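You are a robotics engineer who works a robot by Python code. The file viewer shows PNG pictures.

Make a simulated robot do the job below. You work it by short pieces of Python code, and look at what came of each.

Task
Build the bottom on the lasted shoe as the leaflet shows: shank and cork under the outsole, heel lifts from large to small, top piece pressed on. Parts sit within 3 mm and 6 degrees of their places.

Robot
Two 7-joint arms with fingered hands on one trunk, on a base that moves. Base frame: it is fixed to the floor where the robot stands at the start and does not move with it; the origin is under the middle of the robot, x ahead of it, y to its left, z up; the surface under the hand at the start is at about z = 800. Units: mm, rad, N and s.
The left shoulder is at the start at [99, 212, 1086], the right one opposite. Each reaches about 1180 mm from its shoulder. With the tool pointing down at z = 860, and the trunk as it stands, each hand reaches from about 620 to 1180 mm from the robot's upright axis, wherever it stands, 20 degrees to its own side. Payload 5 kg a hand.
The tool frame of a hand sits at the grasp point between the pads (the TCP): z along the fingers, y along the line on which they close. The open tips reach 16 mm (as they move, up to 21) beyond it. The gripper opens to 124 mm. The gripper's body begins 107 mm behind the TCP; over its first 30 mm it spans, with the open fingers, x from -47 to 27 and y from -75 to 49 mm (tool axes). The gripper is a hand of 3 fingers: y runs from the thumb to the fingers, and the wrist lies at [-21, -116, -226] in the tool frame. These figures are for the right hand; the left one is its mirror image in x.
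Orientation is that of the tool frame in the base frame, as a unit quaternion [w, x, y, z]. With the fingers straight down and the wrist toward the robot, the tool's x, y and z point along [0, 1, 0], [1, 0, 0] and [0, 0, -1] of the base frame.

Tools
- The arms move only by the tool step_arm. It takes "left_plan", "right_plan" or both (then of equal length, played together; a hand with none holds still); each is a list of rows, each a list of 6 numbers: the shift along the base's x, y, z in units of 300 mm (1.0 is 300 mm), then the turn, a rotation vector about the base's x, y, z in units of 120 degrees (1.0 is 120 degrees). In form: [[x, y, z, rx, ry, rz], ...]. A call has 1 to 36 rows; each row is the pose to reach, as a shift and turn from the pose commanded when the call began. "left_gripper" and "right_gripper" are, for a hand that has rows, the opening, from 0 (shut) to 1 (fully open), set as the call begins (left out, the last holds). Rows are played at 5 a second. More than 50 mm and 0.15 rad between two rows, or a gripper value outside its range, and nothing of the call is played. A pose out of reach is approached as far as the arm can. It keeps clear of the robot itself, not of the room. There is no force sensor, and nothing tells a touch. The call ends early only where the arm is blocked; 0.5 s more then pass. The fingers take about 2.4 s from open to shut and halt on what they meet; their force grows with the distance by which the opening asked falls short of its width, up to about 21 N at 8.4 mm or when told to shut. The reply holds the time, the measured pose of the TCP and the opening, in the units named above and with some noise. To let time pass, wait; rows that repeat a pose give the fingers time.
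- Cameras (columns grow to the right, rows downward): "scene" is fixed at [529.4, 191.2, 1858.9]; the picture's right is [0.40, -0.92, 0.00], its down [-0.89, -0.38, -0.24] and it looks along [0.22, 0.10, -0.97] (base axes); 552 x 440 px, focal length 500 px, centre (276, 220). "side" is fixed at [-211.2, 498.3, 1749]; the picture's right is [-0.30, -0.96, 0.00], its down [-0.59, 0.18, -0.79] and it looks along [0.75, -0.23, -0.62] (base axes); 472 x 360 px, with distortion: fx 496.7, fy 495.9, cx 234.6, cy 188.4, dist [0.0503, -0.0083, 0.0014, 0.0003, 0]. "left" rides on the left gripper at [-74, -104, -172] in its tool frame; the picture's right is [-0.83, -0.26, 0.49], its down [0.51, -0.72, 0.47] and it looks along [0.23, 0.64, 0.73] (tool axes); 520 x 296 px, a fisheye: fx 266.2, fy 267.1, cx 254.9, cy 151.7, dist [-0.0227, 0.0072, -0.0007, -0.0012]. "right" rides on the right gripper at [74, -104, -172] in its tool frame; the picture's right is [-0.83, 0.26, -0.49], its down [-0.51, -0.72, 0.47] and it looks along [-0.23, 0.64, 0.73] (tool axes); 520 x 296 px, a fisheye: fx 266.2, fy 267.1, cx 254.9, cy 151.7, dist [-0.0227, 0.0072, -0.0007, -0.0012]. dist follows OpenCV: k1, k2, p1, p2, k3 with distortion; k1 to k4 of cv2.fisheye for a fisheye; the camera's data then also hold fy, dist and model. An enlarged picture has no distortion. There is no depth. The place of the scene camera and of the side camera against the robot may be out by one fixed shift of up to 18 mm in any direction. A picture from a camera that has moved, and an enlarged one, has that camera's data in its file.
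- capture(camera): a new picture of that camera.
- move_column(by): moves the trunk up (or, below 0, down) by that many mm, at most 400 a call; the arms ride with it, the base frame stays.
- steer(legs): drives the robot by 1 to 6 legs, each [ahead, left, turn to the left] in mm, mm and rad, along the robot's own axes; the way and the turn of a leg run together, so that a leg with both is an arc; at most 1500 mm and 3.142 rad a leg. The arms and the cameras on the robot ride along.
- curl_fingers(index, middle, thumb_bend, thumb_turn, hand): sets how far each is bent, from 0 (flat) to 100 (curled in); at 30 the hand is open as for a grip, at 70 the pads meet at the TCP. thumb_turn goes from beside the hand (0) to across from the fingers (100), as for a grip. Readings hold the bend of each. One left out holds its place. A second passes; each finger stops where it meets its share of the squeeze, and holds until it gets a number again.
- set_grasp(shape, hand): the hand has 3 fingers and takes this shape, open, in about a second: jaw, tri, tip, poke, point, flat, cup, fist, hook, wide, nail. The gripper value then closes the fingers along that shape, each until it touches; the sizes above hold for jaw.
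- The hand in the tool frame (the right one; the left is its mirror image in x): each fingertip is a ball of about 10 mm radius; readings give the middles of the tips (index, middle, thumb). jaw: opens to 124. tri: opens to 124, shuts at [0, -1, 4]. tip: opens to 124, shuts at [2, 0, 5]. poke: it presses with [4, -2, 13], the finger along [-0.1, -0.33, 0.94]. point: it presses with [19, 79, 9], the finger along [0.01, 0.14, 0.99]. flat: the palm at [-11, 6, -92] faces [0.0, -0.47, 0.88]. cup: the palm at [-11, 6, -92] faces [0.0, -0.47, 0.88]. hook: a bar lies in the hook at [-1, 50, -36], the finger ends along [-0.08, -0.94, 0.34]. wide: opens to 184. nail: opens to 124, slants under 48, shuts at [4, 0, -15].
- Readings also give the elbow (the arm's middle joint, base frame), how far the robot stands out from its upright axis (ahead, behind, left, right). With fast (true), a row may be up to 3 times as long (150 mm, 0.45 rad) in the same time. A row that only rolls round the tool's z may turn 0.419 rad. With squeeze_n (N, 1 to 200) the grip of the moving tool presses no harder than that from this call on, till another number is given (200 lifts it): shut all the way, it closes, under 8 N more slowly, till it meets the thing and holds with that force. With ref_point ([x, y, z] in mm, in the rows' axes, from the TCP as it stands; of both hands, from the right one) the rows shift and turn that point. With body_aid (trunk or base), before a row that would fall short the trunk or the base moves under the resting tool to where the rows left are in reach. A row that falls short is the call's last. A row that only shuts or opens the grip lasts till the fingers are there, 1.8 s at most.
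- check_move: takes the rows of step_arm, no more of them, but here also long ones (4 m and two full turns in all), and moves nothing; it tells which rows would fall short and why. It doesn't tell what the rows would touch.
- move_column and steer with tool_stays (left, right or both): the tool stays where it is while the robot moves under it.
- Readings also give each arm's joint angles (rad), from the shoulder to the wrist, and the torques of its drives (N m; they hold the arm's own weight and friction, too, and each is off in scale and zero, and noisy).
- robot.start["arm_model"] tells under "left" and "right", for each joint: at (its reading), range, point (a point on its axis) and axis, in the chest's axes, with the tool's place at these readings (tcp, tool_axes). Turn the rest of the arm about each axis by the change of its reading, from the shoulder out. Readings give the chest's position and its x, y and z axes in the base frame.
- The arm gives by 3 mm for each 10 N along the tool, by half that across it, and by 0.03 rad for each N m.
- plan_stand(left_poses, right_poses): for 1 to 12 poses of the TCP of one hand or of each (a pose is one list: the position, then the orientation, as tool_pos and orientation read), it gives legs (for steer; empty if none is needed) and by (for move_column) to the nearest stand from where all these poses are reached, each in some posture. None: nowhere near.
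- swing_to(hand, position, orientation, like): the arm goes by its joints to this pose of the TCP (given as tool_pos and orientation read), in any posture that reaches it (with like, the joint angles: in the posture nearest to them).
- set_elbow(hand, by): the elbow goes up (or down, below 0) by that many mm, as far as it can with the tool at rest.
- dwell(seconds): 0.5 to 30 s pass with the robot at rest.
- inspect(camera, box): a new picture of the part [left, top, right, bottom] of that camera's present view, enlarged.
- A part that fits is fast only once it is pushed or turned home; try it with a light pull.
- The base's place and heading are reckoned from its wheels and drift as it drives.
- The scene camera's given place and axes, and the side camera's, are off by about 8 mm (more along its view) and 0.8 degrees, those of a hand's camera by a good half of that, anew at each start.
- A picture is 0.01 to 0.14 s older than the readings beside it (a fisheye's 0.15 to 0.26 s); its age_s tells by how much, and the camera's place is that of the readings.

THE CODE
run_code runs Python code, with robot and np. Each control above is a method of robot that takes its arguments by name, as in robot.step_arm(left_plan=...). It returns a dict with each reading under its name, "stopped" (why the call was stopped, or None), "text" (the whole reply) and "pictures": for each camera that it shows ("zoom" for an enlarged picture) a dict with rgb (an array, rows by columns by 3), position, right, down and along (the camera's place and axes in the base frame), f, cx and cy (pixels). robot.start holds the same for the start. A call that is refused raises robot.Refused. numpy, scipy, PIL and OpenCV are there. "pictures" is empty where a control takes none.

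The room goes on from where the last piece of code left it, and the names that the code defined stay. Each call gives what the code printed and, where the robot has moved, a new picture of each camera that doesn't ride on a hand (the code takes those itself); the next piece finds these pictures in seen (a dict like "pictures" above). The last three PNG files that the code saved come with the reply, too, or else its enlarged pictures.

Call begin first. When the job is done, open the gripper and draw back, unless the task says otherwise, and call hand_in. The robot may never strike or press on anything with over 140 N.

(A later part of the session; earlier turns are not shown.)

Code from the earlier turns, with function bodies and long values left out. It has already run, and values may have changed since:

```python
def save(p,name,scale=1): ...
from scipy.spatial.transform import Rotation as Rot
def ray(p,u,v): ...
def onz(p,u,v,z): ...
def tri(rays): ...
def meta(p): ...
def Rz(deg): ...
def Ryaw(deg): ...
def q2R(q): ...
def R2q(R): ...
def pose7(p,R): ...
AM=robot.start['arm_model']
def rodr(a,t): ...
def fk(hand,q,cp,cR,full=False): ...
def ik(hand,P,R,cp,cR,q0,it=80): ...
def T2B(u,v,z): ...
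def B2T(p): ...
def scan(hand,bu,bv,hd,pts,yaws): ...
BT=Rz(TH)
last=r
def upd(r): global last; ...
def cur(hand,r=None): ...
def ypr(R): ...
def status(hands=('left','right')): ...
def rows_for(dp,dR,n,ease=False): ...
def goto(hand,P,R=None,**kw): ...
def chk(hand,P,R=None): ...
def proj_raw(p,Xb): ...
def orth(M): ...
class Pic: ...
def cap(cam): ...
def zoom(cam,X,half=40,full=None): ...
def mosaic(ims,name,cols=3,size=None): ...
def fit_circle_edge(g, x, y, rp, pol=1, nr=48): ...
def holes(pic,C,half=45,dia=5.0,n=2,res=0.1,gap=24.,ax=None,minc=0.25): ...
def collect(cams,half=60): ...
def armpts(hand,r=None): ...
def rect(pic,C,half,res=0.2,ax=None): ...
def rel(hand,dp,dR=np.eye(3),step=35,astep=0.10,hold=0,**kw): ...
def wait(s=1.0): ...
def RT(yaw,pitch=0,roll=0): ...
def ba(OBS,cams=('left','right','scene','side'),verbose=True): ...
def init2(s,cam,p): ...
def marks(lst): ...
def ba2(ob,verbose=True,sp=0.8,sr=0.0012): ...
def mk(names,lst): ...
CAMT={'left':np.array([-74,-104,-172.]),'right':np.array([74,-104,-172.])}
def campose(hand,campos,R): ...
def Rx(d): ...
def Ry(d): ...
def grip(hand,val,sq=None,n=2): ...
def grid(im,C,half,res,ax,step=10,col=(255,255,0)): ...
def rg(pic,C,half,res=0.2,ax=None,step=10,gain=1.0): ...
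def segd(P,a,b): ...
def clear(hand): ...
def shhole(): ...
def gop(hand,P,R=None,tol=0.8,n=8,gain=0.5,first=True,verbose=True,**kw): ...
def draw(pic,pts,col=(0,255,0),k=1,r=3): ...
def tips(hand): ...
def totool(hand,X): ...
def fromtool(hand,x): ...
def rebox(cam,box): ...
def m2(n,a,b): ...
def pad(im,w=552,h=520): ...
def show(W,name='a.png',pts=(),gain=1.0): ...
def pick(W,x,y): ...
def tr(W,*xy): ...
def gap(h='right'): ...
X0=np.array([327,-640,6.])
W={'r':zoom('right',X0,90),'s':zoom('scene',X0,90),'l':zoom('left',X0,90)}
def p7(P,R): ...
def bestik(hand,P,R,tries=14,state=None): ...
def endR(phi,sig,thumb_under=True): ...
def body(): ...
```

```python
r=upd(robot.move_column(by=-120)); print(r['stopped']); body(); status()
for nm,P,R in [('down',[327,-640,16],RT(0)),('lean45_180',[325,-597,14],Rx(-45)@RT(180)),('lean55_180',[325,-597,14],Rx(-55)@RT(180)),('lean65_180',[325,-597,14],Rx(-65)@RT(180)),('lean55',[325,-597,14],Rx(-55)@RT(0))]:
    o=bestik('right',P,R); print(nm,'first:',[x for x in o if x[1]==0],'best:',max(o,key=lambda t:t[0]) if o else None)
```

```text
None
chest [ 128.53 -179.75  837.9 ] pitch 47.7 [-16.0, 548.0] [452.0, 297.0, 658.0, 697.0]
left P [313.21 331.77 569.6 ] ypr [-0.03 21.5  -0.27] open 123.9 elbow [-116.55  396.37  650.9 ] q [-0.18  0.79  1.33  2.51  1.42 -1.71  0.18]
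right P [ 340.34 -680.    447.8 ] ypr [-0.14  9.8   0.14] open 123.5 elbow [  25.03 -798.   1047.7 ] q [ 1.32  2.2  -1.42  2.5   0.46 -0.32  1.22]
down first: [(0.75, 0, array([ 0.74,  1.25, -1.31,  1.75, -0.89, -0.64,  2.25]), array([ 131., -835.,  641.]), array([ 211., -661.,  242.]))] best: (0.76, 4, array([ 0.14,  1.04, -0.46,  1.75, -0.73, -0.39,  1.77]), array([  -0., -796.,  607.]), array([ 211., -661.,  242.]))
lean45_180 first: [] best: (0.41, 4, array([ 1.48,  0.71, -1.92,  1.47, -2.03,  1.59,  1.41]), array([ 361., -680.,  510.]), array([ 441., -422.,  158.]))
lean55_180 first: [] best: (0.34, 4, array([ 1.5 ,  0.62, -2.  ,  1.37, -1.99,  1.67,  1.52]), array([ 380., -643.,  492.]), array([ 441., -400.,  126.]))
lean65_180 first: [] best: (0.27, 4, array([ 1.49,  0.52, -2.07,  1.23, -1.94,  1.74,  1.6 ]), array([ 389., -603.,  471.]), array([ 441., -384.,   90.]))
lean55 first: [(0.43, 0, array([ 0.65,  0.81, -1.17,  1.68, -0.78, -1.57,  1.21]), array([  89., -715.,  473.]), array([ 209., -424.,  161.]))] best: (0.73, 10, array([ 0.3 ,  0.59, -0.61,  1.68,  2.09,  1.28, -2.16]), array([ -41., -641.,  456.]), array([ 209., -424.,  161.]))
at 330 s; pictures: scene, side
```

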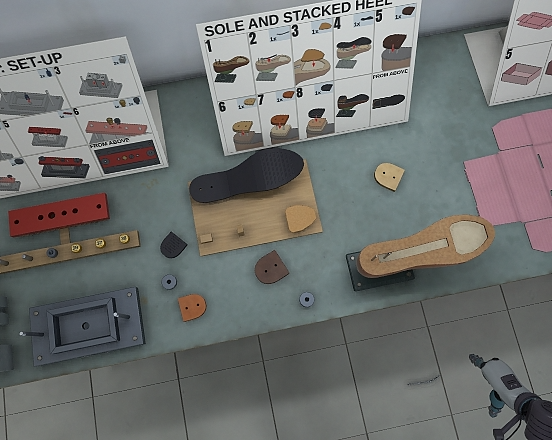

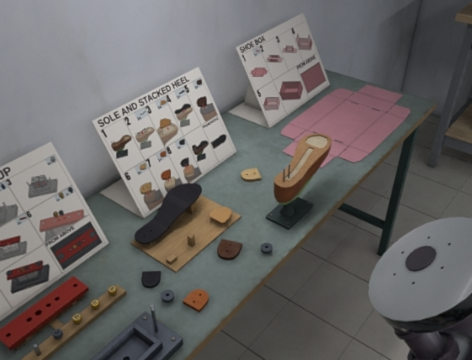

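```python
cp=np.array(last['chest position']);cR=np.array(last['chest axes']).T
for phi in (45,55,62):
    q,ok,mg=ik('right',BT@np.array([325,-597,14.]),BT@Rx(-phi)@RT(180),cp,cR,[1.4,0.7,-1.9,1.4,1.1,-1.6,-1.6],60); print(phi,q,ok,round(mg,2),(BT.T@fk('right',q,cp,cR,True)[2].T).T[[3,5,6]].round())
goto('right',[370,-690,250],RT(10,5,0)); wait(1); status(['right'])
X0=np.array([328,-644,6.]); Wa=zoom('right',X0,75)
goto('right',[400,-720,130],RT(20,0,0)); wait(1); status(['right'])
W={'r1':Wa,'r2':zoom('right',X0,75),'s':zoom('scene',X0,70)}; show(W,gain=1.4)
```

```text
45 [ 1.42  0.73 -1.83  1.47  1.06 -1.64 -1.76] True 0.37 [[ 342. -685.  502.]
 [ 441. -423.  158.]
 [ 408. -454.  127.]]
55 [ 1.44  0.63 -1.9   1.37  1.09 -1.72 -1.65] True 0.29 [[ 360. -649.  483.]
 [ 441. -400.  126.]
 [ 408. -436.  101.]]
62 [ 1.44  0.57 -1.95  1.28  1.12 -1.77 -1.58] True 0.24 [[ 369. -623.  470.]
 [ 441. -388.  101.]
 [ 408. -427.   80.]]
right P [ 368.67 -690.31  249.7 ] ypr [10.03  5.43  0.2 ] open 123.5 elbow [  72.44 -866.82  854.3 ] q [ 1.76  1.78 -2.02  2.16 -0.16 -0.3   1.48]
right P [ 403.26 -716.79  130.5 ] ypr [20.07 -0.03 -0.11] open 123.5 elbow [ 176.1  -869.08  772.9 ] q [ 1.98  1.51 -2.42  1.82 -1.32 -0.33  2.57]
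at 336 s; pictures: scene, side, a.png
```

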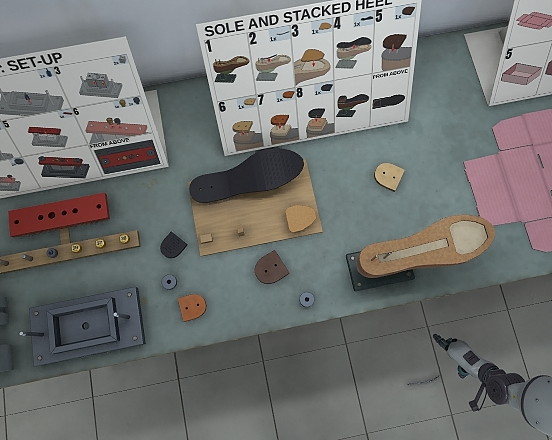

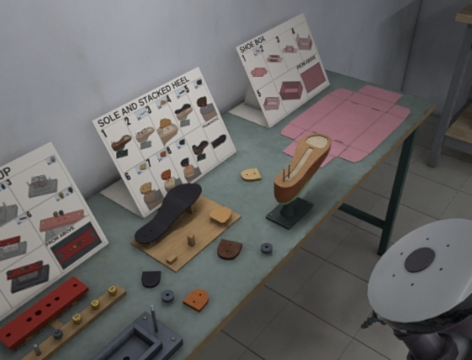

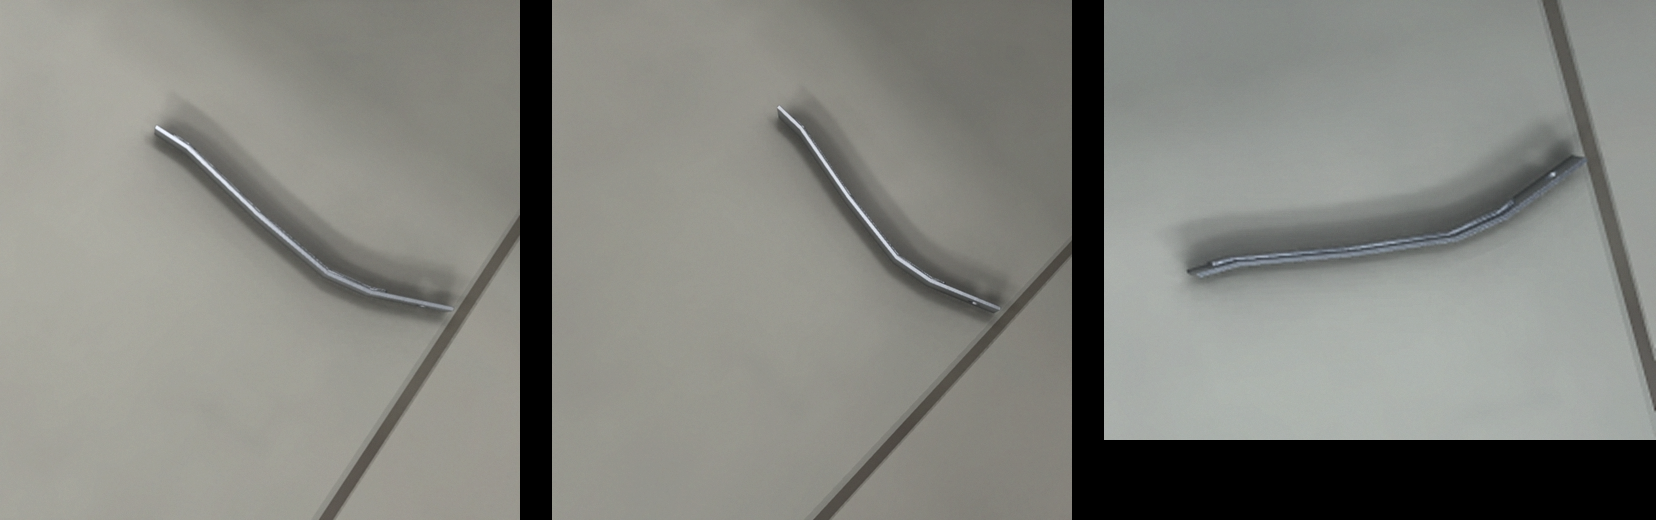

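```python
for nm,xy in [('toe',[(156,128),(779,107),(1188,271)]),('heel',[(452,309),(1000,310),(1576,157)]),('kink',[(328,272),(896,257)]),('k2',[(188,146),(802,128)])]:
    print(nm,tr(W,*xy),[pick(W,*p)[0].onz(*pick(W,*p)[1:],12.6) for p in xy])
def swing(hand,P,R,like=None):
    kw={} if like is None else {'like':[float(x) for x in like]}
    r=upd(robot.swing_to(hand=hand,position=[float(x) for x in BT@np.array(P,float)],orientation=R2q(BT@R),**kw))
    if r['stopped']: print('STOPPED',r['stopped'])
    return r
goto('right',[340,-680,280],RT(20,0,0))
Rf=Rx(-55)@RT(180)
q,ok,mg=ik('right',BT@np.array([310,-620,200.]),BT@Rf,cp,cR,[1.44,0.63,-1.9,1.37,1.09,-1.72,-1.65],60); print(q,ok,mg,(BT.T@fk('right',q,cp,cR,True)[2].T).T[[3,5,6]].round())
if ok: swing('right',[310,-620,200],Rf,q); status(['right']); body()
cap('right').save('a.png',1.5)
```

```text
toe (array([ 327.  , -584.62,    7.36]), array([1.18, 1.81, 0.94])) [array([ 325.22, -585.62,   12.6 ]), array([ 327.97, -586.38,   12.6 ]), array([ 326.93, -582.78,   12.6 ])]
heel (array([ 334.1 , -706.33,    7.9 ]), array([0.88, 1.95, 1.81])) [array([ 332.67, -705.95,   12.6 ]), array([ 334.85, -707.03,   12.6 ]), array([ 333.87, -703.25,   12.6 ])]
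kink (array([ 320.86, -662.46,   11.78]), array([1.01, 1.01])) [array([ 319.77, -662.19,   12.6 ]), array([ 321.74, -662.69,   12.6 ])]
k2 (array([ 328.03, -597.64,    9.32]), array([1.23, 1.23])) [array([ 326.38, -597.69,   12.6 ]), array([ 328.7 , -598.72,   12.6 ])]
[ 1.73  0.9  -2.07  1.92  1.22 -1.84 -1.45] True 0.16595079681672775 [[ 378. -749.  608.]
 [ 426. -423.  312.]
 [ 393. -459.  287.]]
right P [ 310.68 -619.95  200.3 ] ypr [-179.78    0.02   55.15] open 123.5 elbow [ 382.01 -748.53  608.7 ] q [ 1.74  0.9  -2.08  1.93  1.22 -1.84 -1.44]
chest [ 129.25 -179.76  833.2 ] pitch 47.7 [-11.0, 553.0] [552.0, 296.0, 659.0, 660.0]
at 343 s; pictures: scene, side, a.png
```

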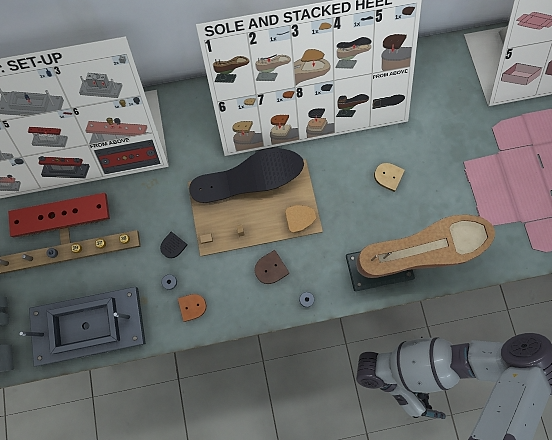

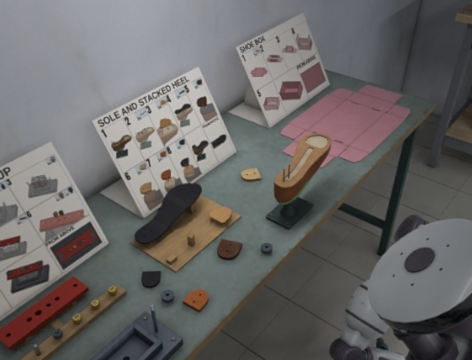

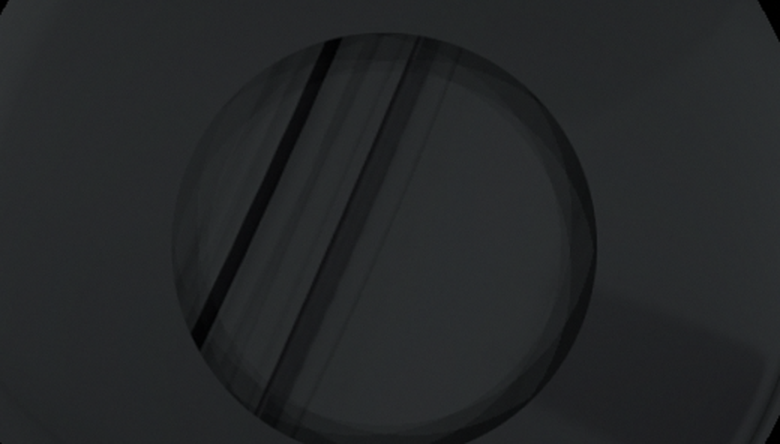

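```python
cp=np.array(last['chest position']);cR=np.array(last['chest axes']).T
def camgap(hand,q,cp,cR):
    P,R,pts,_=fk(hand,q,cp,cR,True); c=P+R@CAMT[hand]; return float(segd(c[None],pts[3],pts[5]))
print('now',camgap('right',last['right_joint angles'],cp,cR))
q,ok,mg=ik('right',BT@np.array([327,-660,220.]),BT@RT(30),cp,cR,[0.8,1.25,-1.0,2.0,0,-0.6,0.5],60); print(q,ok,mg,camgap('right',q,cp,cR))
swing('right',[327,-660,220],RT(30),q); status(['right'])
def ikfix(hand,P,R,cp,cR,q0,j=2,it=40):
    rg=np.array(AM[hand]['range']);q=np.array(q0,float); idx=[i for i in range(7) if i!=j]
    for k in range(it):
        p,r,pts,axs=fk(hand,q,cp,cR,True); e=np.r_[(P-p)/300,Rot.from_matrix(R@r.T).as_rotvec()]
        if np.linalg.norm(e)<1e-3: return q,True
        J=np.r_[np.cross(axs,p-pts).T/300,axs.T][:,idx]; dq=J.T@np.linalg.solve(J@J.T+1e-4*np.eye(6),e); dq*=min(1,0.3/np.abs(dq).max()); q[idx]+=dq; q=np.clip(q,rg[:,0],rg[:,1])
    return q,False
for nm,P,R,q0 in [('now45',[325,-597,14],Rx(-45)@RT(180),[1.42,0.73,-1.83,1.47,1.06,-1.64,-1.76]),('turn60',[310,-620,14],Rz(-60)@Rx(-55)@RT(180),[1.4,0.7,-1.8,1.4,1,-1.6,-0.8]),('turn+90',[280,-640,14],Rz(90)@Rx(-55)@RT(180),[0.7,0.8,-1,1.4,-1,-1.2,2.8]),('turn-90',[380,-640,14],Rz(-90)@Rx(-55)@RT(180),[1.4,0.7,-1.8,1.4,1,-1.6,-0.2])]:
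    print(nm)
    for q3 in (-0.5,-1.0,-1.5,-2.0,-2.5):
        q0=np.array(q0,float); q0[2]=q3; q,ok=ikfix('right',BT@np.array(P,float),BT@R,cp,cR,q0)
        if ok: print('  ',q,round(camgap('right',q,cp,cR)),(BT.T@fk('right',q,cp,cR,True)[2].T).T[3].round())
```

```text
now 30.6301984443747
[ 0.69  1.73 -1.22  2.11 -1.37 -0.38  2.43] True 0.40211914476140853 109.86841412268892
right P [ 326.89 -660.01  220.8 ] ypr [29.72 -0.03 -0.11] open 123.5 elbow [ 155.75 -868.35  859.9 ] q [ 0.71  1.74 -1.23  2.12 -1.36 -0.38  2.42]
now45
   [ 0.9   0.67 -1.    1.49  0.53 -1.96 -2.07] 73 [ 185. -665.  427.]
   [ 1.21  0.75 -1.5   1.49  0.87 -1.79 -1.85] 64 [ 281. -692.  471.]
   [ 1.53  0.71 -2.    1.49  1.15 -1.56 -1.71] 68 [ 377. -678.  514.]
   [ 1.81  0.52 -2.5   1.49  1.46 -1.26 -1.63] 84 [ 476. -614.  557.]
turn60
   [ 0.9   0.57 -0.5   1.06  0.98 -2.   -1.68] 42 [ 198. -635.  409.]
   [ 1.08  0.73 -1.    1.06  1.39 -1.78 -1.59] 45 [ 250. -687.  456.]
   [ 1.32  0.78 -1.5   1.06  1.72 -1.58 -1.59] 58 [ 312. -705.  498.]
   [ 1.57  0.75 -2.    1.06  2.04 -1.4  -1.65] 72 [ 377. -696.  532.]
   [ 1.77  0.62 -2.5   1.06  2.44 -1.22 -1.79] 86 [ 446. -655.  558.]
turn+90
turn-90
   [ 1.1   0.58 -0.5   0.64  1.34 -1.87 -1.61] 40 [ 278. -642.  433.]
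   [ 1.21  0.68 -1.    0.64  1.77 -1.73 -1.6 ] 47 [ 303. -672.  464.]
   [ 1.37  0.72 -1.5   0.64  2.16 -1.6  -1.66] 57 [ 338. -683.  492.]
   [ 1.53  0.7  -2.    0.64  2.55 -1.5  -1.75] 66 [ 378. -677.  514.]
at 349 s; pictures: scene, side
```

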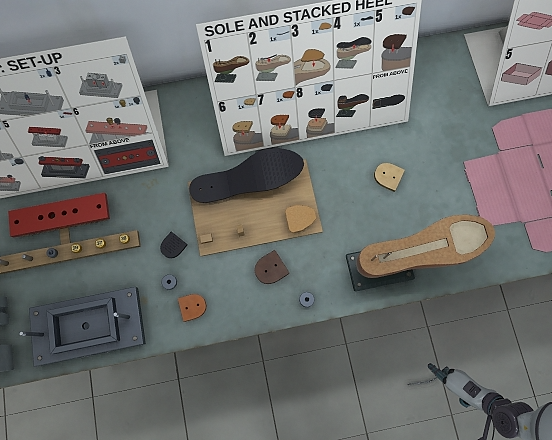

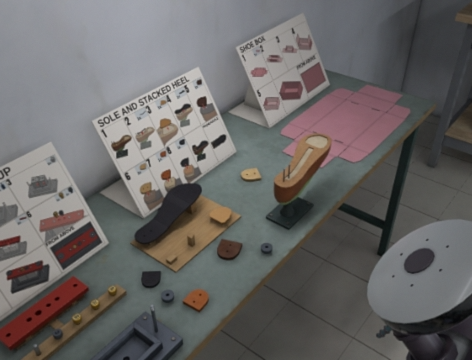

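```python
cp=np.array(last['chest position']);cR=np.array(last['chest axes']).T
Xf=np.array([323.4,-637.5,10.7])
for phi in (25,32):
  Rf=Rz(-6)@Rx(-phi)@RT(180)
  for dz in (0,130):
    print(phi,dz)
    for q3 in (-1.0,-1.5,-2.0,-2.3):
        q0=np.array([1.42,0.73,q3,1.47,1.06,-1.4,-1.76]); q,ok=ikfix('right',BT@(Xf+[0,0,dz]),BT@Rf,cp,cR,q0)
        if ok: print('  ',q,round(camgap('right',q,cp,cR)),(BT.T@fk('right',q,cp,cR,True)[2].T).T[3].round())
```

```text
25 0
   [ 0.91  0.89 -1.    1.58  0.88 -1.66 -2.22] 93 [ 186. -744.  494.]
   [ 1.25  0.96 -1.5   1.58  1.09 -1.47 -2.1 ] 93 [ 266. -762.  539.]
   [ 1.59  0.92 -2.    1.58  1.28 -1.26 -2.01] 97 [ 348. -753.  578.]
   [ 1.78  0.84 -2.3   1.58  1.41 -1.11 -1.97] 101 [ 403. -731.  601.]
25 130
   [ 0.95  1.09 -1.    1.91  1.03 -1.77 -2.08] 81 [ 188. -802.  573.]
   [ 1.35  1.15 -1.5   1.91  1.16 -1.59 -1.99] 83 [ 254. -814.  619.]
   [ 1.75  1.12 -2.    1.91  1.27 -1.42 -1.93] 87 [ 320. -808.  660.]
   [ 1.97  1.05 -2.3   1.91  1.35 -1.29 -1.89] 92 [ 368. -794.  686.]
32 0
   [ 0.92  0.83 -1.    1.54  0.79 -1.75 -2.15] 86 [ 188. -725.  476.]
   [ 1.25  0.9  -1.5   1.54  1.04 -1.56 -2.  ] 85 [ 272. -746.  521.]
   [ 1.58  0.86 -2.    1.54  1.25 -1.35 -1.91] 90 [ 357. -736.  561.]
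   [ 1.76  0.78 -2.3   1.54  1.39 -1.19 -1.86] 95 [ 413. -712.  585.]
32 130
   [ 0.95  1.03 -1.    1.89  0.95 -1.87 -2.01] 72 [ 190. -787.  549.]
   [ 1.34  1.09 -1.5   1.89  1.12 -1.69 -1.9 ] 72 [ 263. -801.  598.]
   [ 1.73  1.06 -2.    1.89  1.25 -1.5  -1.82] 77 [ 335. -794.  642.]
   [ 1.95  0.98 -2.3   1.89  1.34 -1.36 -1.78] 84 [ 387. -777.  670.]
at 349 s; pictures: none, as the robot has not moved
```

```python
Rf=Rz(-6)@Rx(-28)@RT(180); Pf=Xf-Rf@np.array([0.5,0,3.4]); print(Pf)
Rf2=Rz(-6)@Rx(-18)@RT(180)
q,ok=ikfix('right',BT@(Pf+[0,0,160]),BT@Rf2,cp,cR,[1.9,1.05,-2.2,1.9,1.3,-1.3,-1.9]); print(q,ok,camgap('right',q,cp,cR))
swing('right',Pf+[0,0,160],Rf2,q); status(['right'])
goto('right',Pf+[0,0,80],Rf,right_gripper=0.22,squeeze_n=200,step=20); wait(1); Wa=zoom('right',[328,-644,6],70)
gop('right',Pf+[0,0,25],Rf,step=15,tol=1); status(['right']); print(camgap('right',last['right_joint angles'],cp,cR),tips('right'))
W={'r1':Wa,'r2':zoom('right',[328,-655,6],60),'s':zoom('scene',[328,-644,6],70)}; show(W,gain=1.4,pts=[[327,-586,12.6],[334,-706.5,12.6],[320.8,-662.4,12.6]])
```

```text
[ 323.61 -635.47   13.47]
[ 1.97  1.18 -2.2   2.    1.36 -1.31 -2.02] True 95.60690716161731
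right P [ 323.62 -635.22  173.  ] ypr [173.95  -0.    17.96] open 123.5 elbow [ 308.03 -827.19  703.5 ] q [ 1.91  1.2  -2.12  2.    1.34 -1.34 -2.03]
it 1 err [ 0.44 -0.53 -0.17] [-0.07  0.19  0.34]
right P [ 324.05 -636.01   38.3 ] ypr [174.33  -0.19  28.09] open 26.9 elbow [ 376.36 -750.24  597.8 ] q [ 1.72  0.9  -2.15  1.65  1.32 -1.26 -1.92]
93.96710670478683 [array([ 300.7 , -637.24,   34.93]), array([ 332.42, -598.66,   82.28]), array([ 349.46, -640.13,   35.22])]
at 361 s; pictures: scene, side, a.png
```

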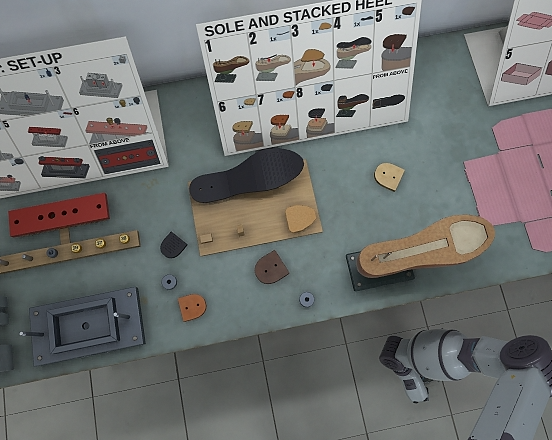

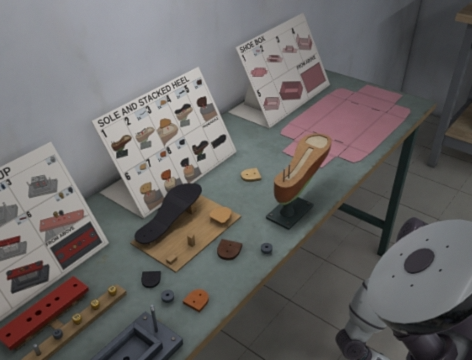

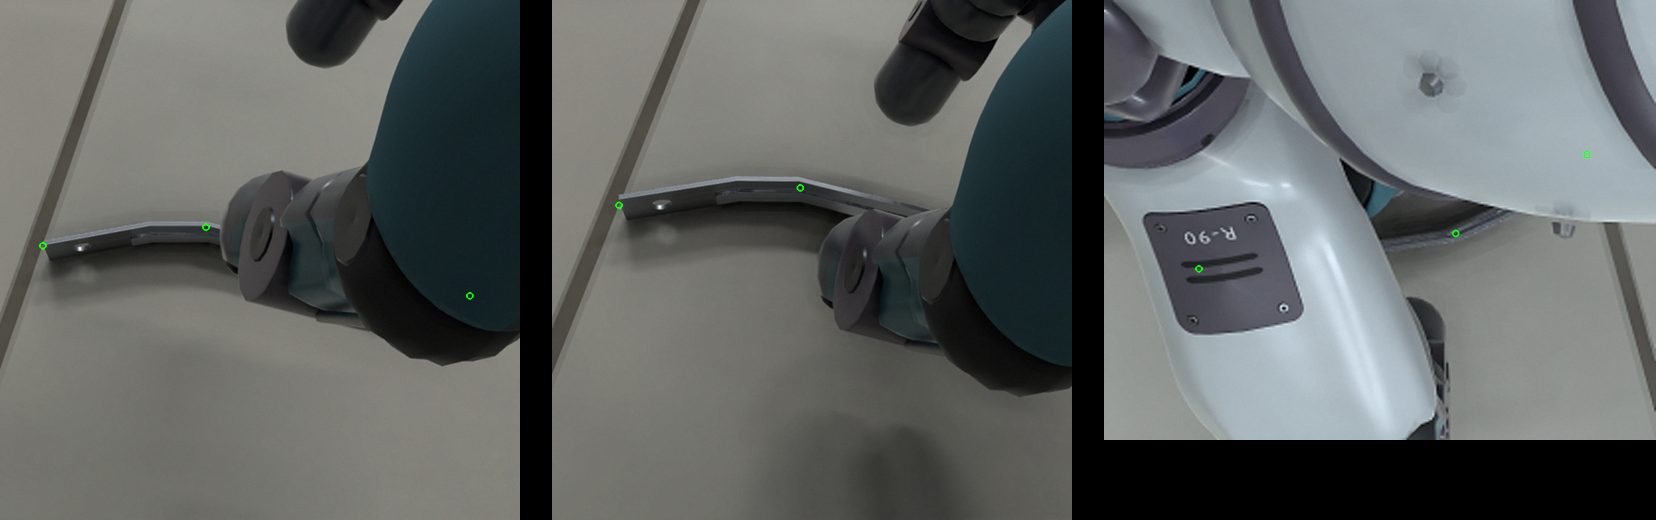

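```python
gop('right',Pf+[-1.5,0,6],Rf,step=8,tol=1)
def hv(Xp=[327,-655,6],h=45): return zoom('right',Xp,h)
z0=cur('right')[0][2]; acc=0
for i in range(6):
    rel('right',[0,0,-1.5],hold=1); wait(.5); acc+=1.5
    P,R=cur('right'); print('cmd %.1f'%(z0-acc),P,ypr(R),last['right_fingertips'][0],last['right_fingertips'][2],np.array(last['right_joint torques']))
    if P[2]-(z0-acc)>2.5: break
mosaic([hv().rgb],'a.png',size=800)
```

```text
it 7 err [-0.73 -0.89 -0.57] [ 0.03  0.12 -0.17]
cmd 17.4 [ 321.09 -635.19   16.3 ] [173.83  -0.12  27.98] [1.5, 23.1, 4.7] [0.0, -25.7, 3.4] [22.59 16.34  3.74  6.13  0.57 -1.39  0.03]
cmd 15.9 [ 321.2  -635.03   16.1 ] [173.86   0.03  28.02] [1.5, 23.1, 4.7] [0.1, -25.4, 4.2] [22.45 17.26  5.14  6.52  0.44 -1.22 -0.09]
cmd 14.4 [ 321.94 -636.26   17.  ] [174.29   0.29  27.96] [1.5, 23.1, 4.7] [1.1, -23.8, 3.0] [21.23 15.8   3.62  5.3   0.33 -0.56 -0.01]
at 373 s; pictures: scene, side, a.png
```

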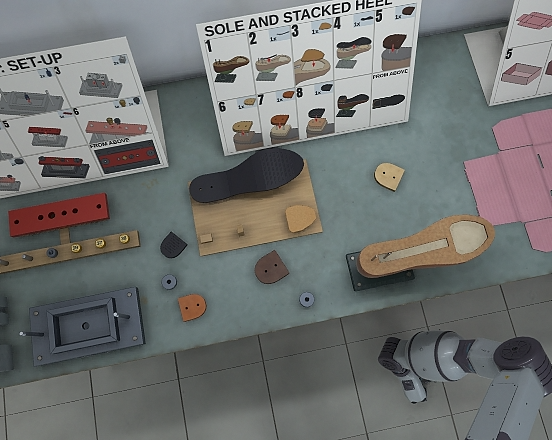

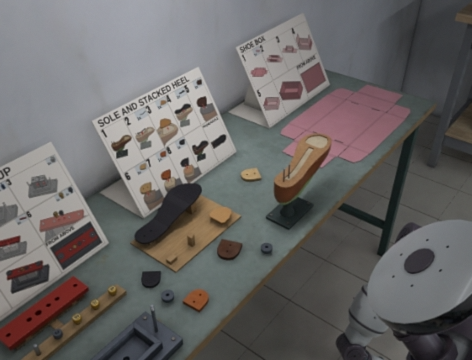

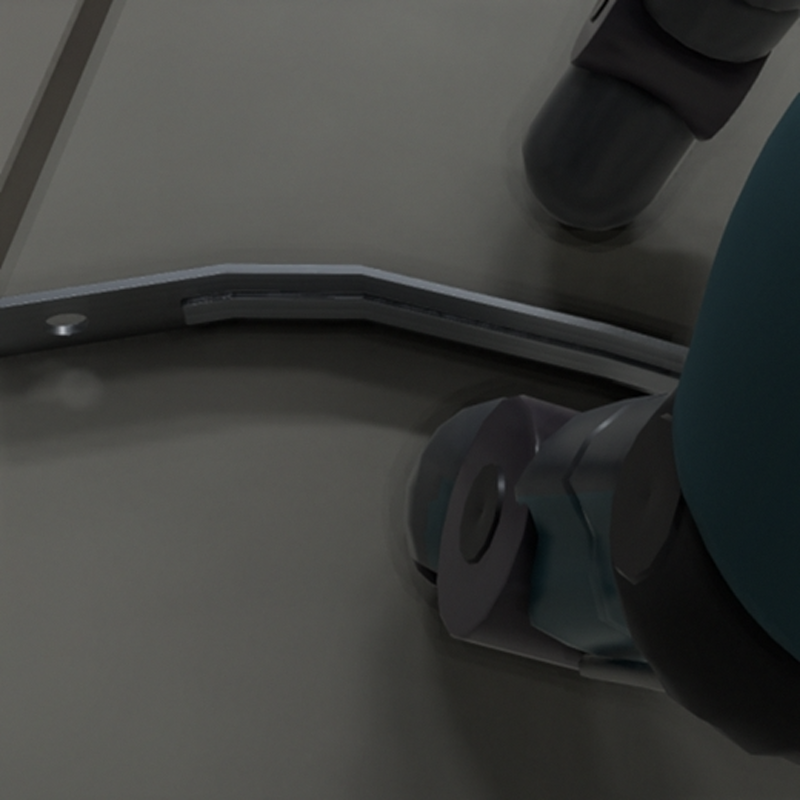

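```python
c=cap('right').proj(fromtool('right',[25,0,12])); BOX=[int(c[0]-60),int(c[1]-50),int(c[0]+40),int(c[1]+50)]
grip('right',0.08,n=4); i0=rebox('right',BOX)
grip('right',0.0,sq=200,n=5); wait(1); print(cur('right')[0],last['right_opening'],gap(),last['right_joint torques']); i1=rebox('right',BOX)
rel('right',[0,0,12],step=3); wait(1); print(cur('right')[0],last['right_opening'],gap()); i2=rebox('right',BOX)
mosaic([np.clip(i.rgb*1.8,0,255).astype(np.uint8) for i in(i0,i1,i2)],'a.png',3)
```

```text
[ 322.56 -635.35   17.1 ] 0.0 (15.07, [[4.0, 2.8, 5.0], [-13.0, -1.8, -70.3], [1.2, -11.9, 3.2]], [70.0, 100.0, 70.0, 100.0]) [20.02, 13.89, 4.72, 6.86, 0.75, -0.12, -0.23]
[ 320.51 -637.1    25.7 ] 0.0 (15.73, [[5.3, 4.9, 4.9], [-12.9, -3.0, -71.8], [1.0, -10.2, 3.9]], [70.0, 100.0, 70.0, 100.0])
at 379 s; pictures: scene, side, a.png
```

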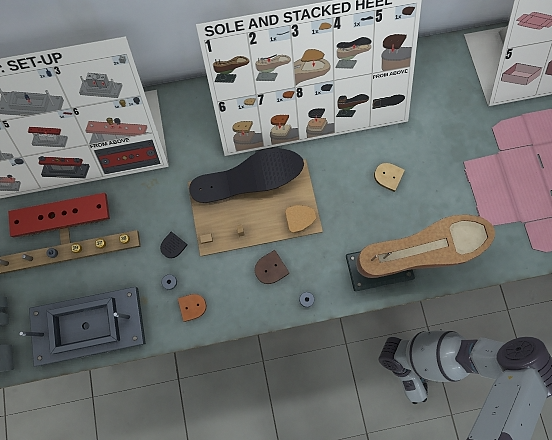

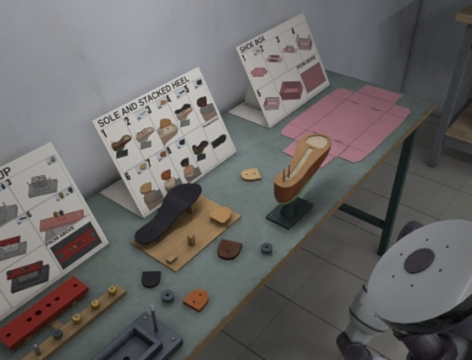

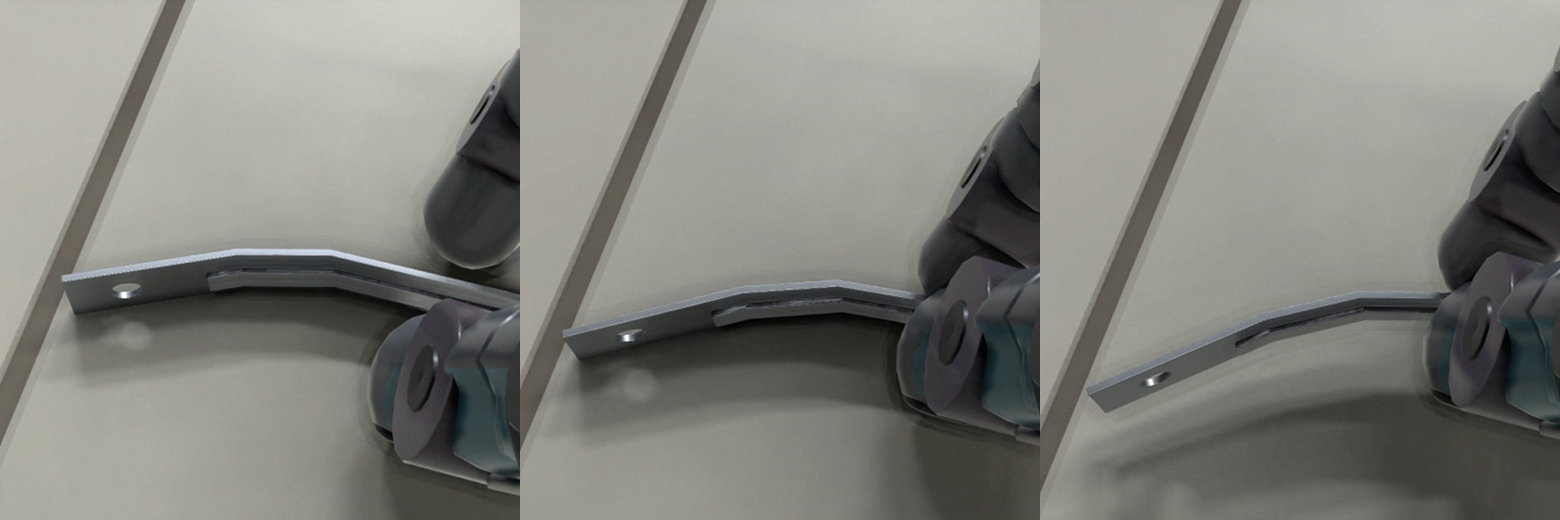

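```python
BOX=[BOX[0]-5,BOX[1]+5,BOX[2]-5,BOX[3]+5]
i0=rebox('right',BOX); wait(15); i1=rebox('right',BOX)
for d in ([0,0,30],[0,30,0],[0,-30,0],[30,0,0],[-30,0,0],[0,0,-20]): rel('right',d,step=35)
rel('left',[0,0,40]); wait(1); i2=rebox('right',BOX); print(gap())
mosaic([np.clip(i.rgb*1.8,0,255).astype(np.uint8) for i in(i0,i1,i2)],'a.png',3)
```

```text
(17.32, [[4.1, 6.0, 5.3], [-13.4, -2.1, -70.9], [1.9, -11.1, 3.7]], [69.0, 100.0, 70.0, 100.0])
at 401 s; pictures: scene, side, a.png
```

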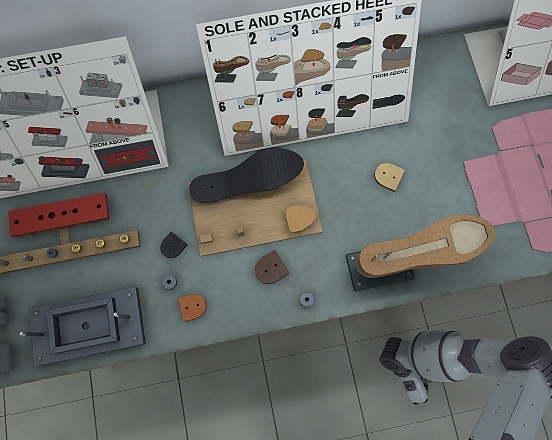

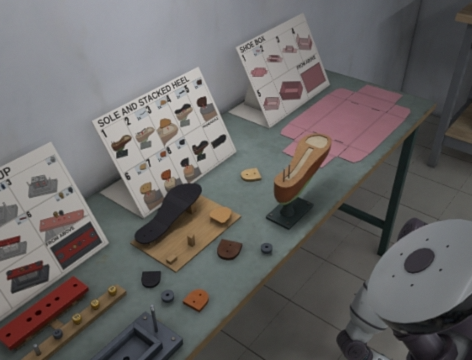

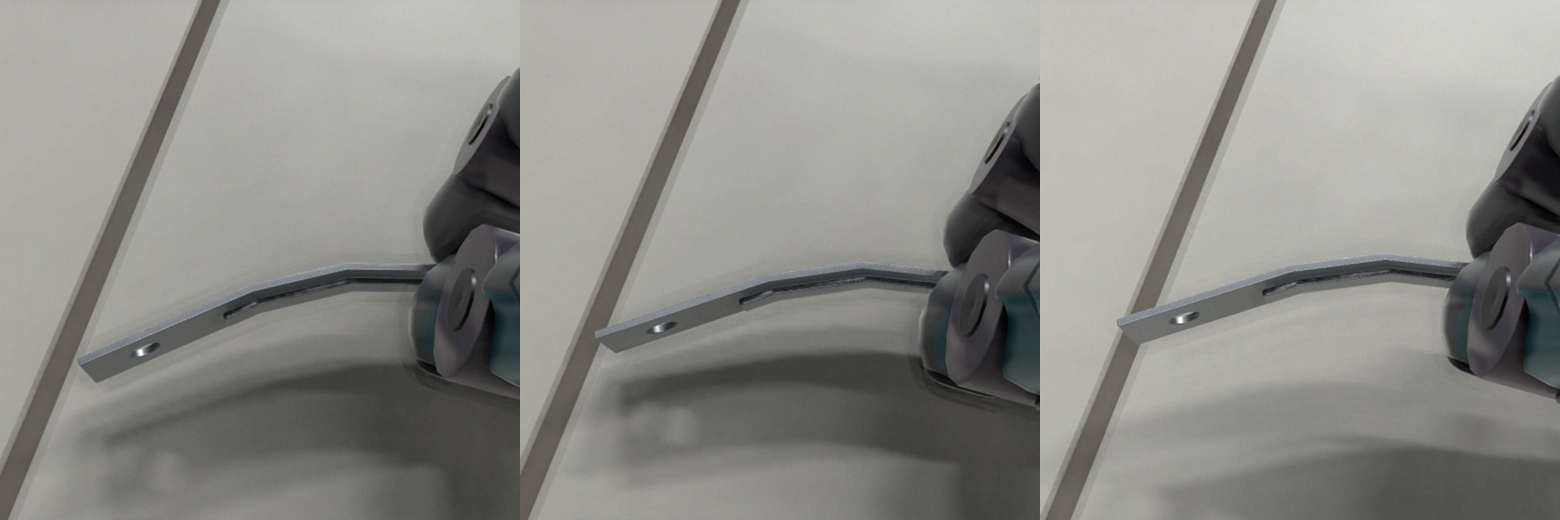

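```python
ims=[i2]
for k in range(2):
    wait(10); rel('right',[0,0,10]); rel('right',[0,0,-10]); wait(1); ims.append(rebox('right',BOX)); print(gap())
mosaic([np.clip(i.rgb*1.8,0,255).astype(np.uint8) for i in ims],'a.png',3)
```

```text
(17.32, [[4.1, 6.0, 5.3], [-13.4, -2.1, -70.9], [1.9, -11.1, 3.7]], [69.0, 100.0, 70.0, 100.0])
(17.32, [[4.1, 6.0, 5.3], [-13.4, -2.1, -70.9], [1.9, -11.1, 3.7]], [69.0, 100.0, 70.0, 100.0])
at 425 s; pictures: scene, side, a.png
```

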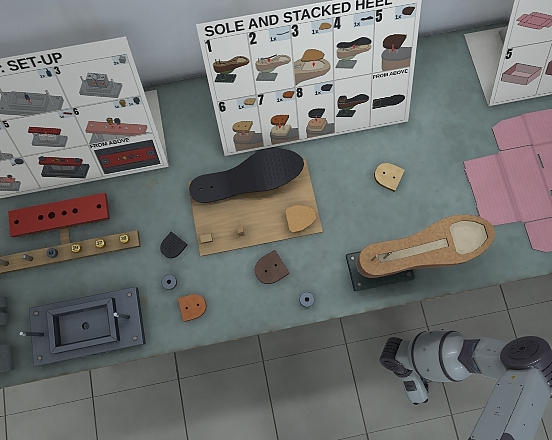

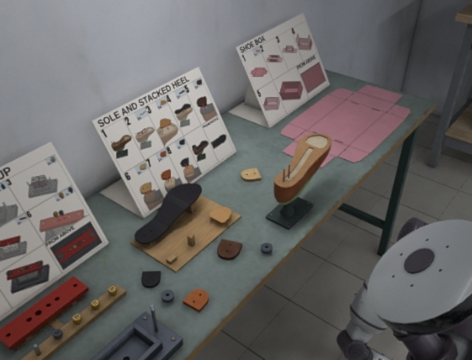

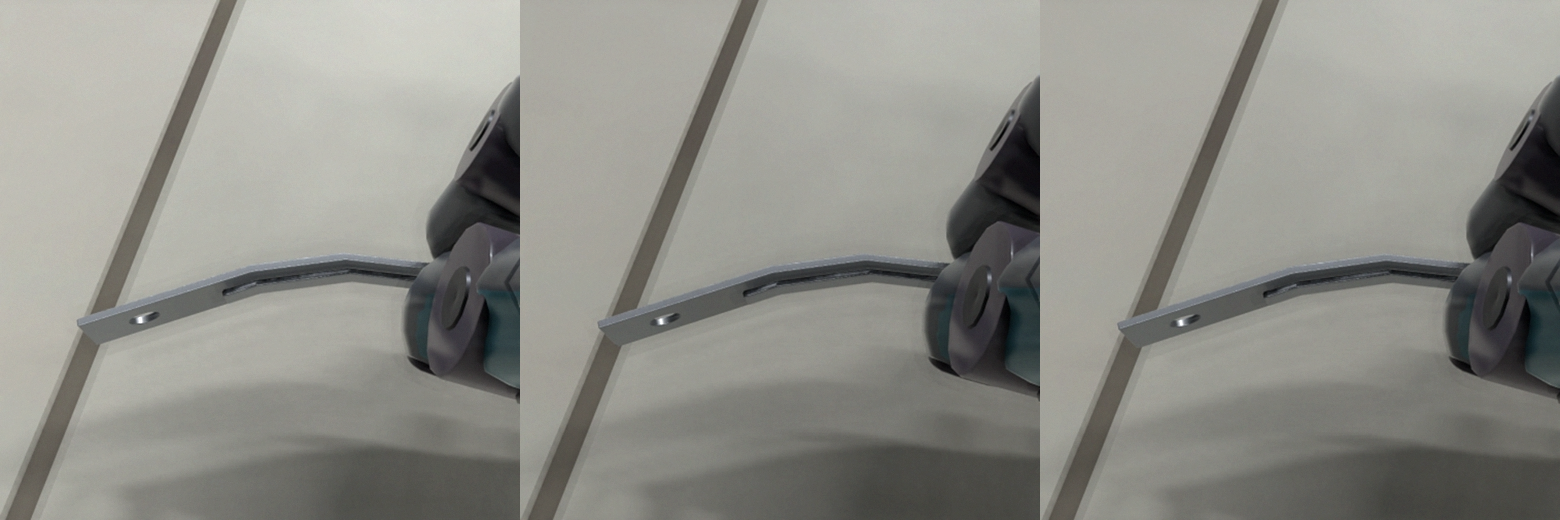

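```python
goto('right',[324,-640,110],RT(165),step=15,astep=0.06)
goto('right',[330,-650,200],RT(80),step=15,astep=0.07); status(['right'])
goto('right',[340,-660,430],RT(45),step=20,astep=0.07); status(['right']); i0=rebox('right',BOX)
for by in (250,245):
    r=upd(robot.move_column(by=by)); print(r['stopped']); body(); status()
wait(.5); i1=rebox('right',BOX); mosaic([np.clip(i.rgb*1.5,0,255).astype(np.uint8) for i in(i0,i1)],'a.png',2)
```

```text
right P [ 329.02 -651.05  198.1 ] ypr [80.09  0.2   0.16] open 0.0 elbow [ 133.58 -872.93  806.  ] q [ 1.62  1.64 -1.89  1.95  2.4  -0.45 -2.05]
right P [ 338.35 -659.73  430.3 ] ypr [45.39 -0.01 -0.11] open 0.0 elbow [ -26.36 -810.93  977.7 ] q [ 1.62  2.15 -1.63  2.36  2.33 -0.34 -1.39]
None
chest [  59.01 -180.02 1079.  ] pitch 37.1 [-256.0, 307.0] [446.0, 299.0, 709.0, 740.0]
left P [314.67 330.89 857.9 ] ypr [-0.02 21.65 -0.22] open 123.9 elbow [-80.8  450.18 895.  ] q [-0.15  0.98  1.23  2.43  1.46 -1.83  0.31]
right P [ 340.81 -660.21  680.  ] ypr [45.39 -0.01 -0.11] open 0.0 elbow [ -65.78 -838.59 1180.7 ] q [ 1.53  2.02 -1.57  2.29  2.07 -0.42 -1.04]
None
chest [   2.08 -179.46 1321.1 ] pitch 19.3 [-501.0, 62.0] [446.0, 260.0, 719.0, 748.0]
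left P [ 314.41  331.92 1101.5 ] ypr [ 0.05 21.96 -0.37] open 123.9 elbow [ -58.31  454.17 1103.2 ] q [-0.13  1.01  0.94  2.35  1.36 -1.94  0.33]
right P [ 340.94 -658.6   923.8 ] ypr [45.39  0.1  -0.12] open 0.0 elbow [ -77.33 -852.99 1405.1 ] q [ 1.18  1.92 -1.46  2.22  2.01 -0.44 -0.92]
at 443 s; pictures: scene, side, a.png
```

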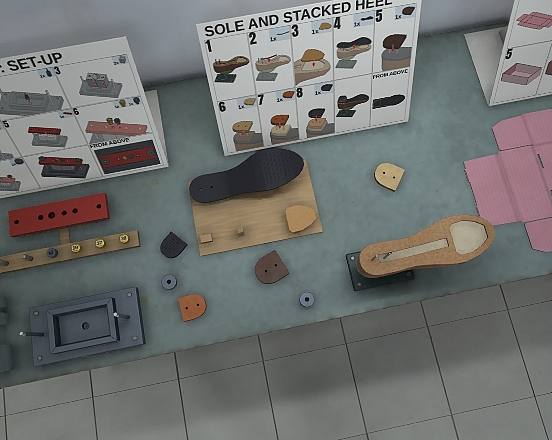

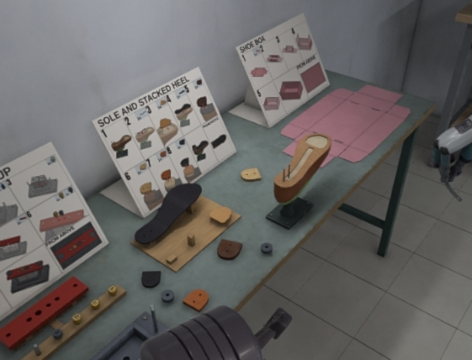

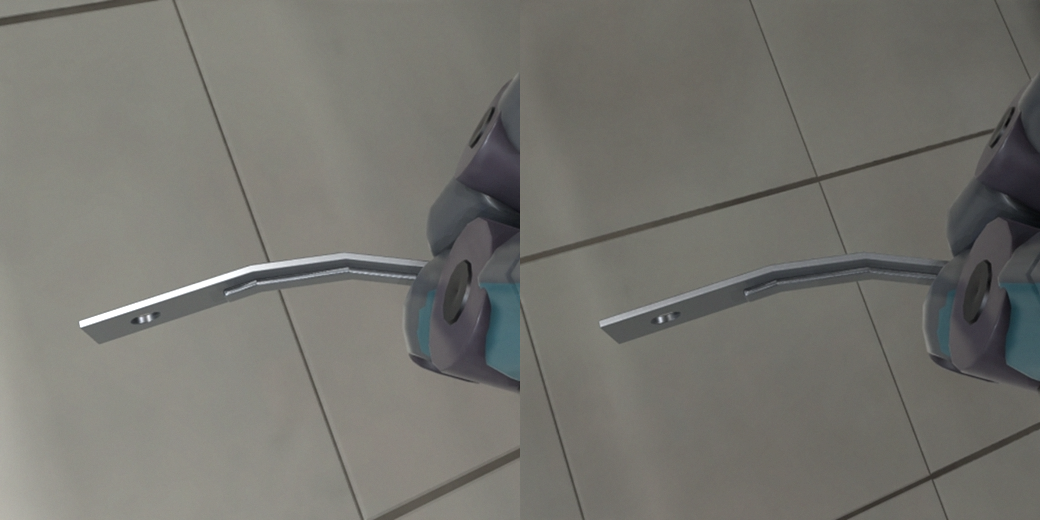

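```python
goto('right',[400,-620,1120],RT(30),step=25,astep=0.07)
Rr=Rz(-20)@Rx(28)@RT(0)
goto('right',[760,-350,1120],Rz(0)@Rx(20)@RT(0),step=25,astep=0.07); status(['right'])
goto('right',[780,-110,1000],Rr,step=25,astep=0.07); wait(.5); print(clear('right'))
upd(robot.set_grasp(shape='tip',hand='left'))
Rl=Rz(5)@Rx(-50)@RT(0); print(chk('left',[770,30,1050],Rl))
goto('left',[560,230,1120],RT(-10,0,-20),left_gripper=0.25,squeeze_n=200); goto('left',[770,40,1050],Rl); wait(1); status()
Pm=fromtool('right',[10,0,10])
W={'r':rebox('right',BOX),'l':zoom('left',Pm+[0,20,0],65),'s':zoom('scene',Pm,80),'d':zoom('side',Pm,80)}; W={k:v for k,v in W.items() if v is not None}; show(W,gain=1.3); print(W.keys())
```

```text
right P [ 763.15 -348.02 1119.7 ] ypr [ 0.12 -0.32 19.69] open 0.0 elbow [ 336.86 -707.56 1148.4 ] q [ 1.35  0.77 -0.77  1.8   0.99 -1.33  0.88]
{'fore': 95, 'drum': 162, 'hand': 160, 'cam': 202}
every row is in reach
left fingertips at the last pose, as now bent (base frame): [[675.0, 503.0, 1048.0], [583.0, 497.0, 1075.0], [563.0, 413.0, 1048.0]]
left P [ 770.28   41.71 1051.6 ] ypr [  5.08  -0.14 -50.18] open 32.6 elbow [ 243.39  360.06 1039.2 ] q [ 0.91  0.79 -0.39  1.71  1.26 -0.94  0.76]
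right P [ 778.44 -114.16 1001.1 ] ypr [-20.18   0.26  28.4 ] open 0.0 elbow [ 388.49 -537.12 1048.6 ] q [ 1.23  0.37 -0.95  1.73  0.41 -1.38  1.5 ]
dict_keys(['r', 'l', 's', 'd'])
at 466 s; pictures: scene, side, a.png
```

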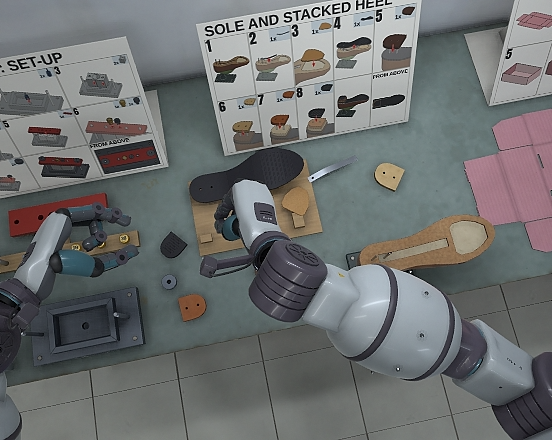

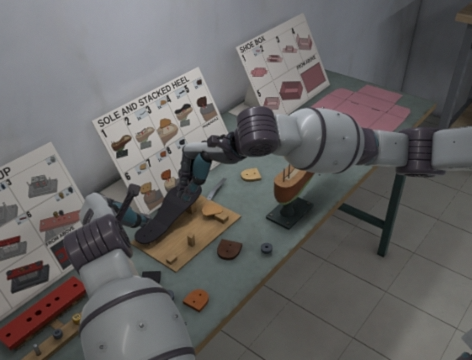

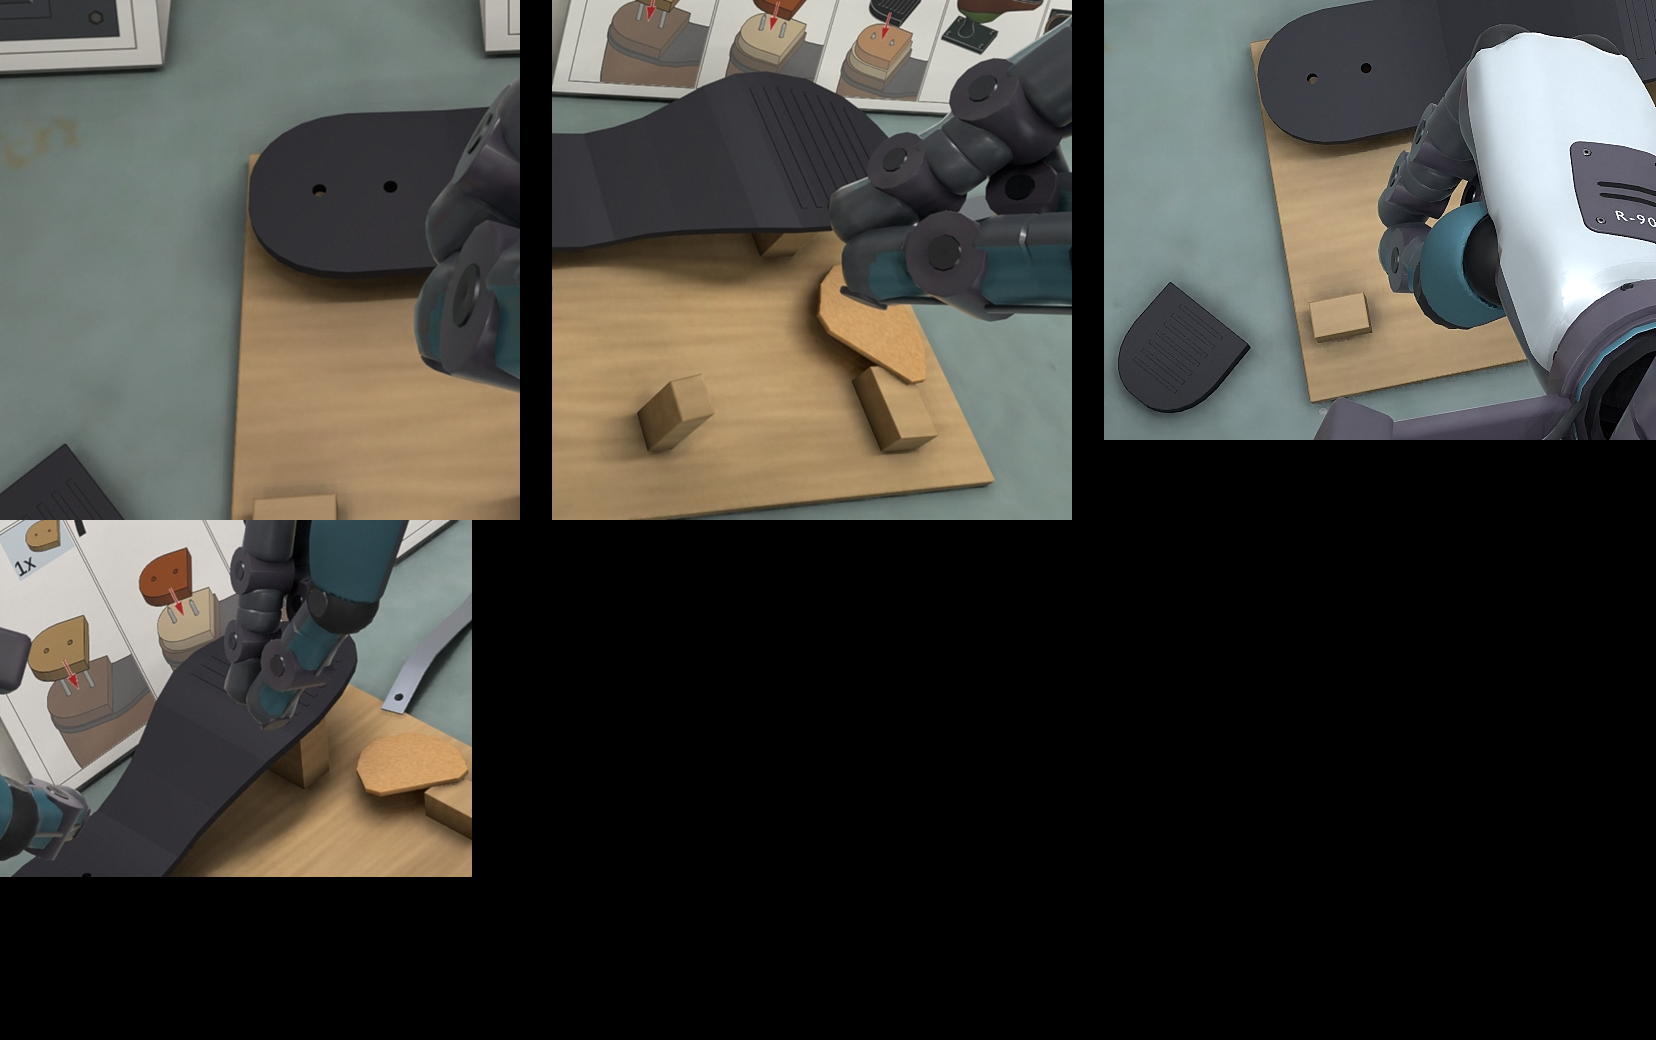

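```python
goto('right',[760,-200,1130],RT(0),right_gripper=0.5); upd(robot.set_elbow(hand='right',by=250))
goto('left',[520,280,1120],RT(-30)); goto('right',[700,-560,1130],RT(0)); wait(.5); status(['right'])
Xa=np.array([880,-335,810.]); Xc=np.array([830,-255,815.])
W={'s':zoom('scene',Xa,70),'d':zoom('side',Xa,70),'r':zoom('right',Xa,70),'s2':zoom('scene',Xc,55),'d2':zoom('side',Xc,55),'r2':zoom('right',Xc,55)}; show(W,gain=1.2)
```

```text
right P [ 703.07 -558.6  1130.7 ] ypr [ 0.06 -0.05 -0.1 ] open 60.3 elbow [ 217.93 -823.55 1380.5 ] q [ 2.33  1.19 -1.97  1.89  1.25 -1.02  0.81]
at 479 s; pictures: scene, side, a.png
```

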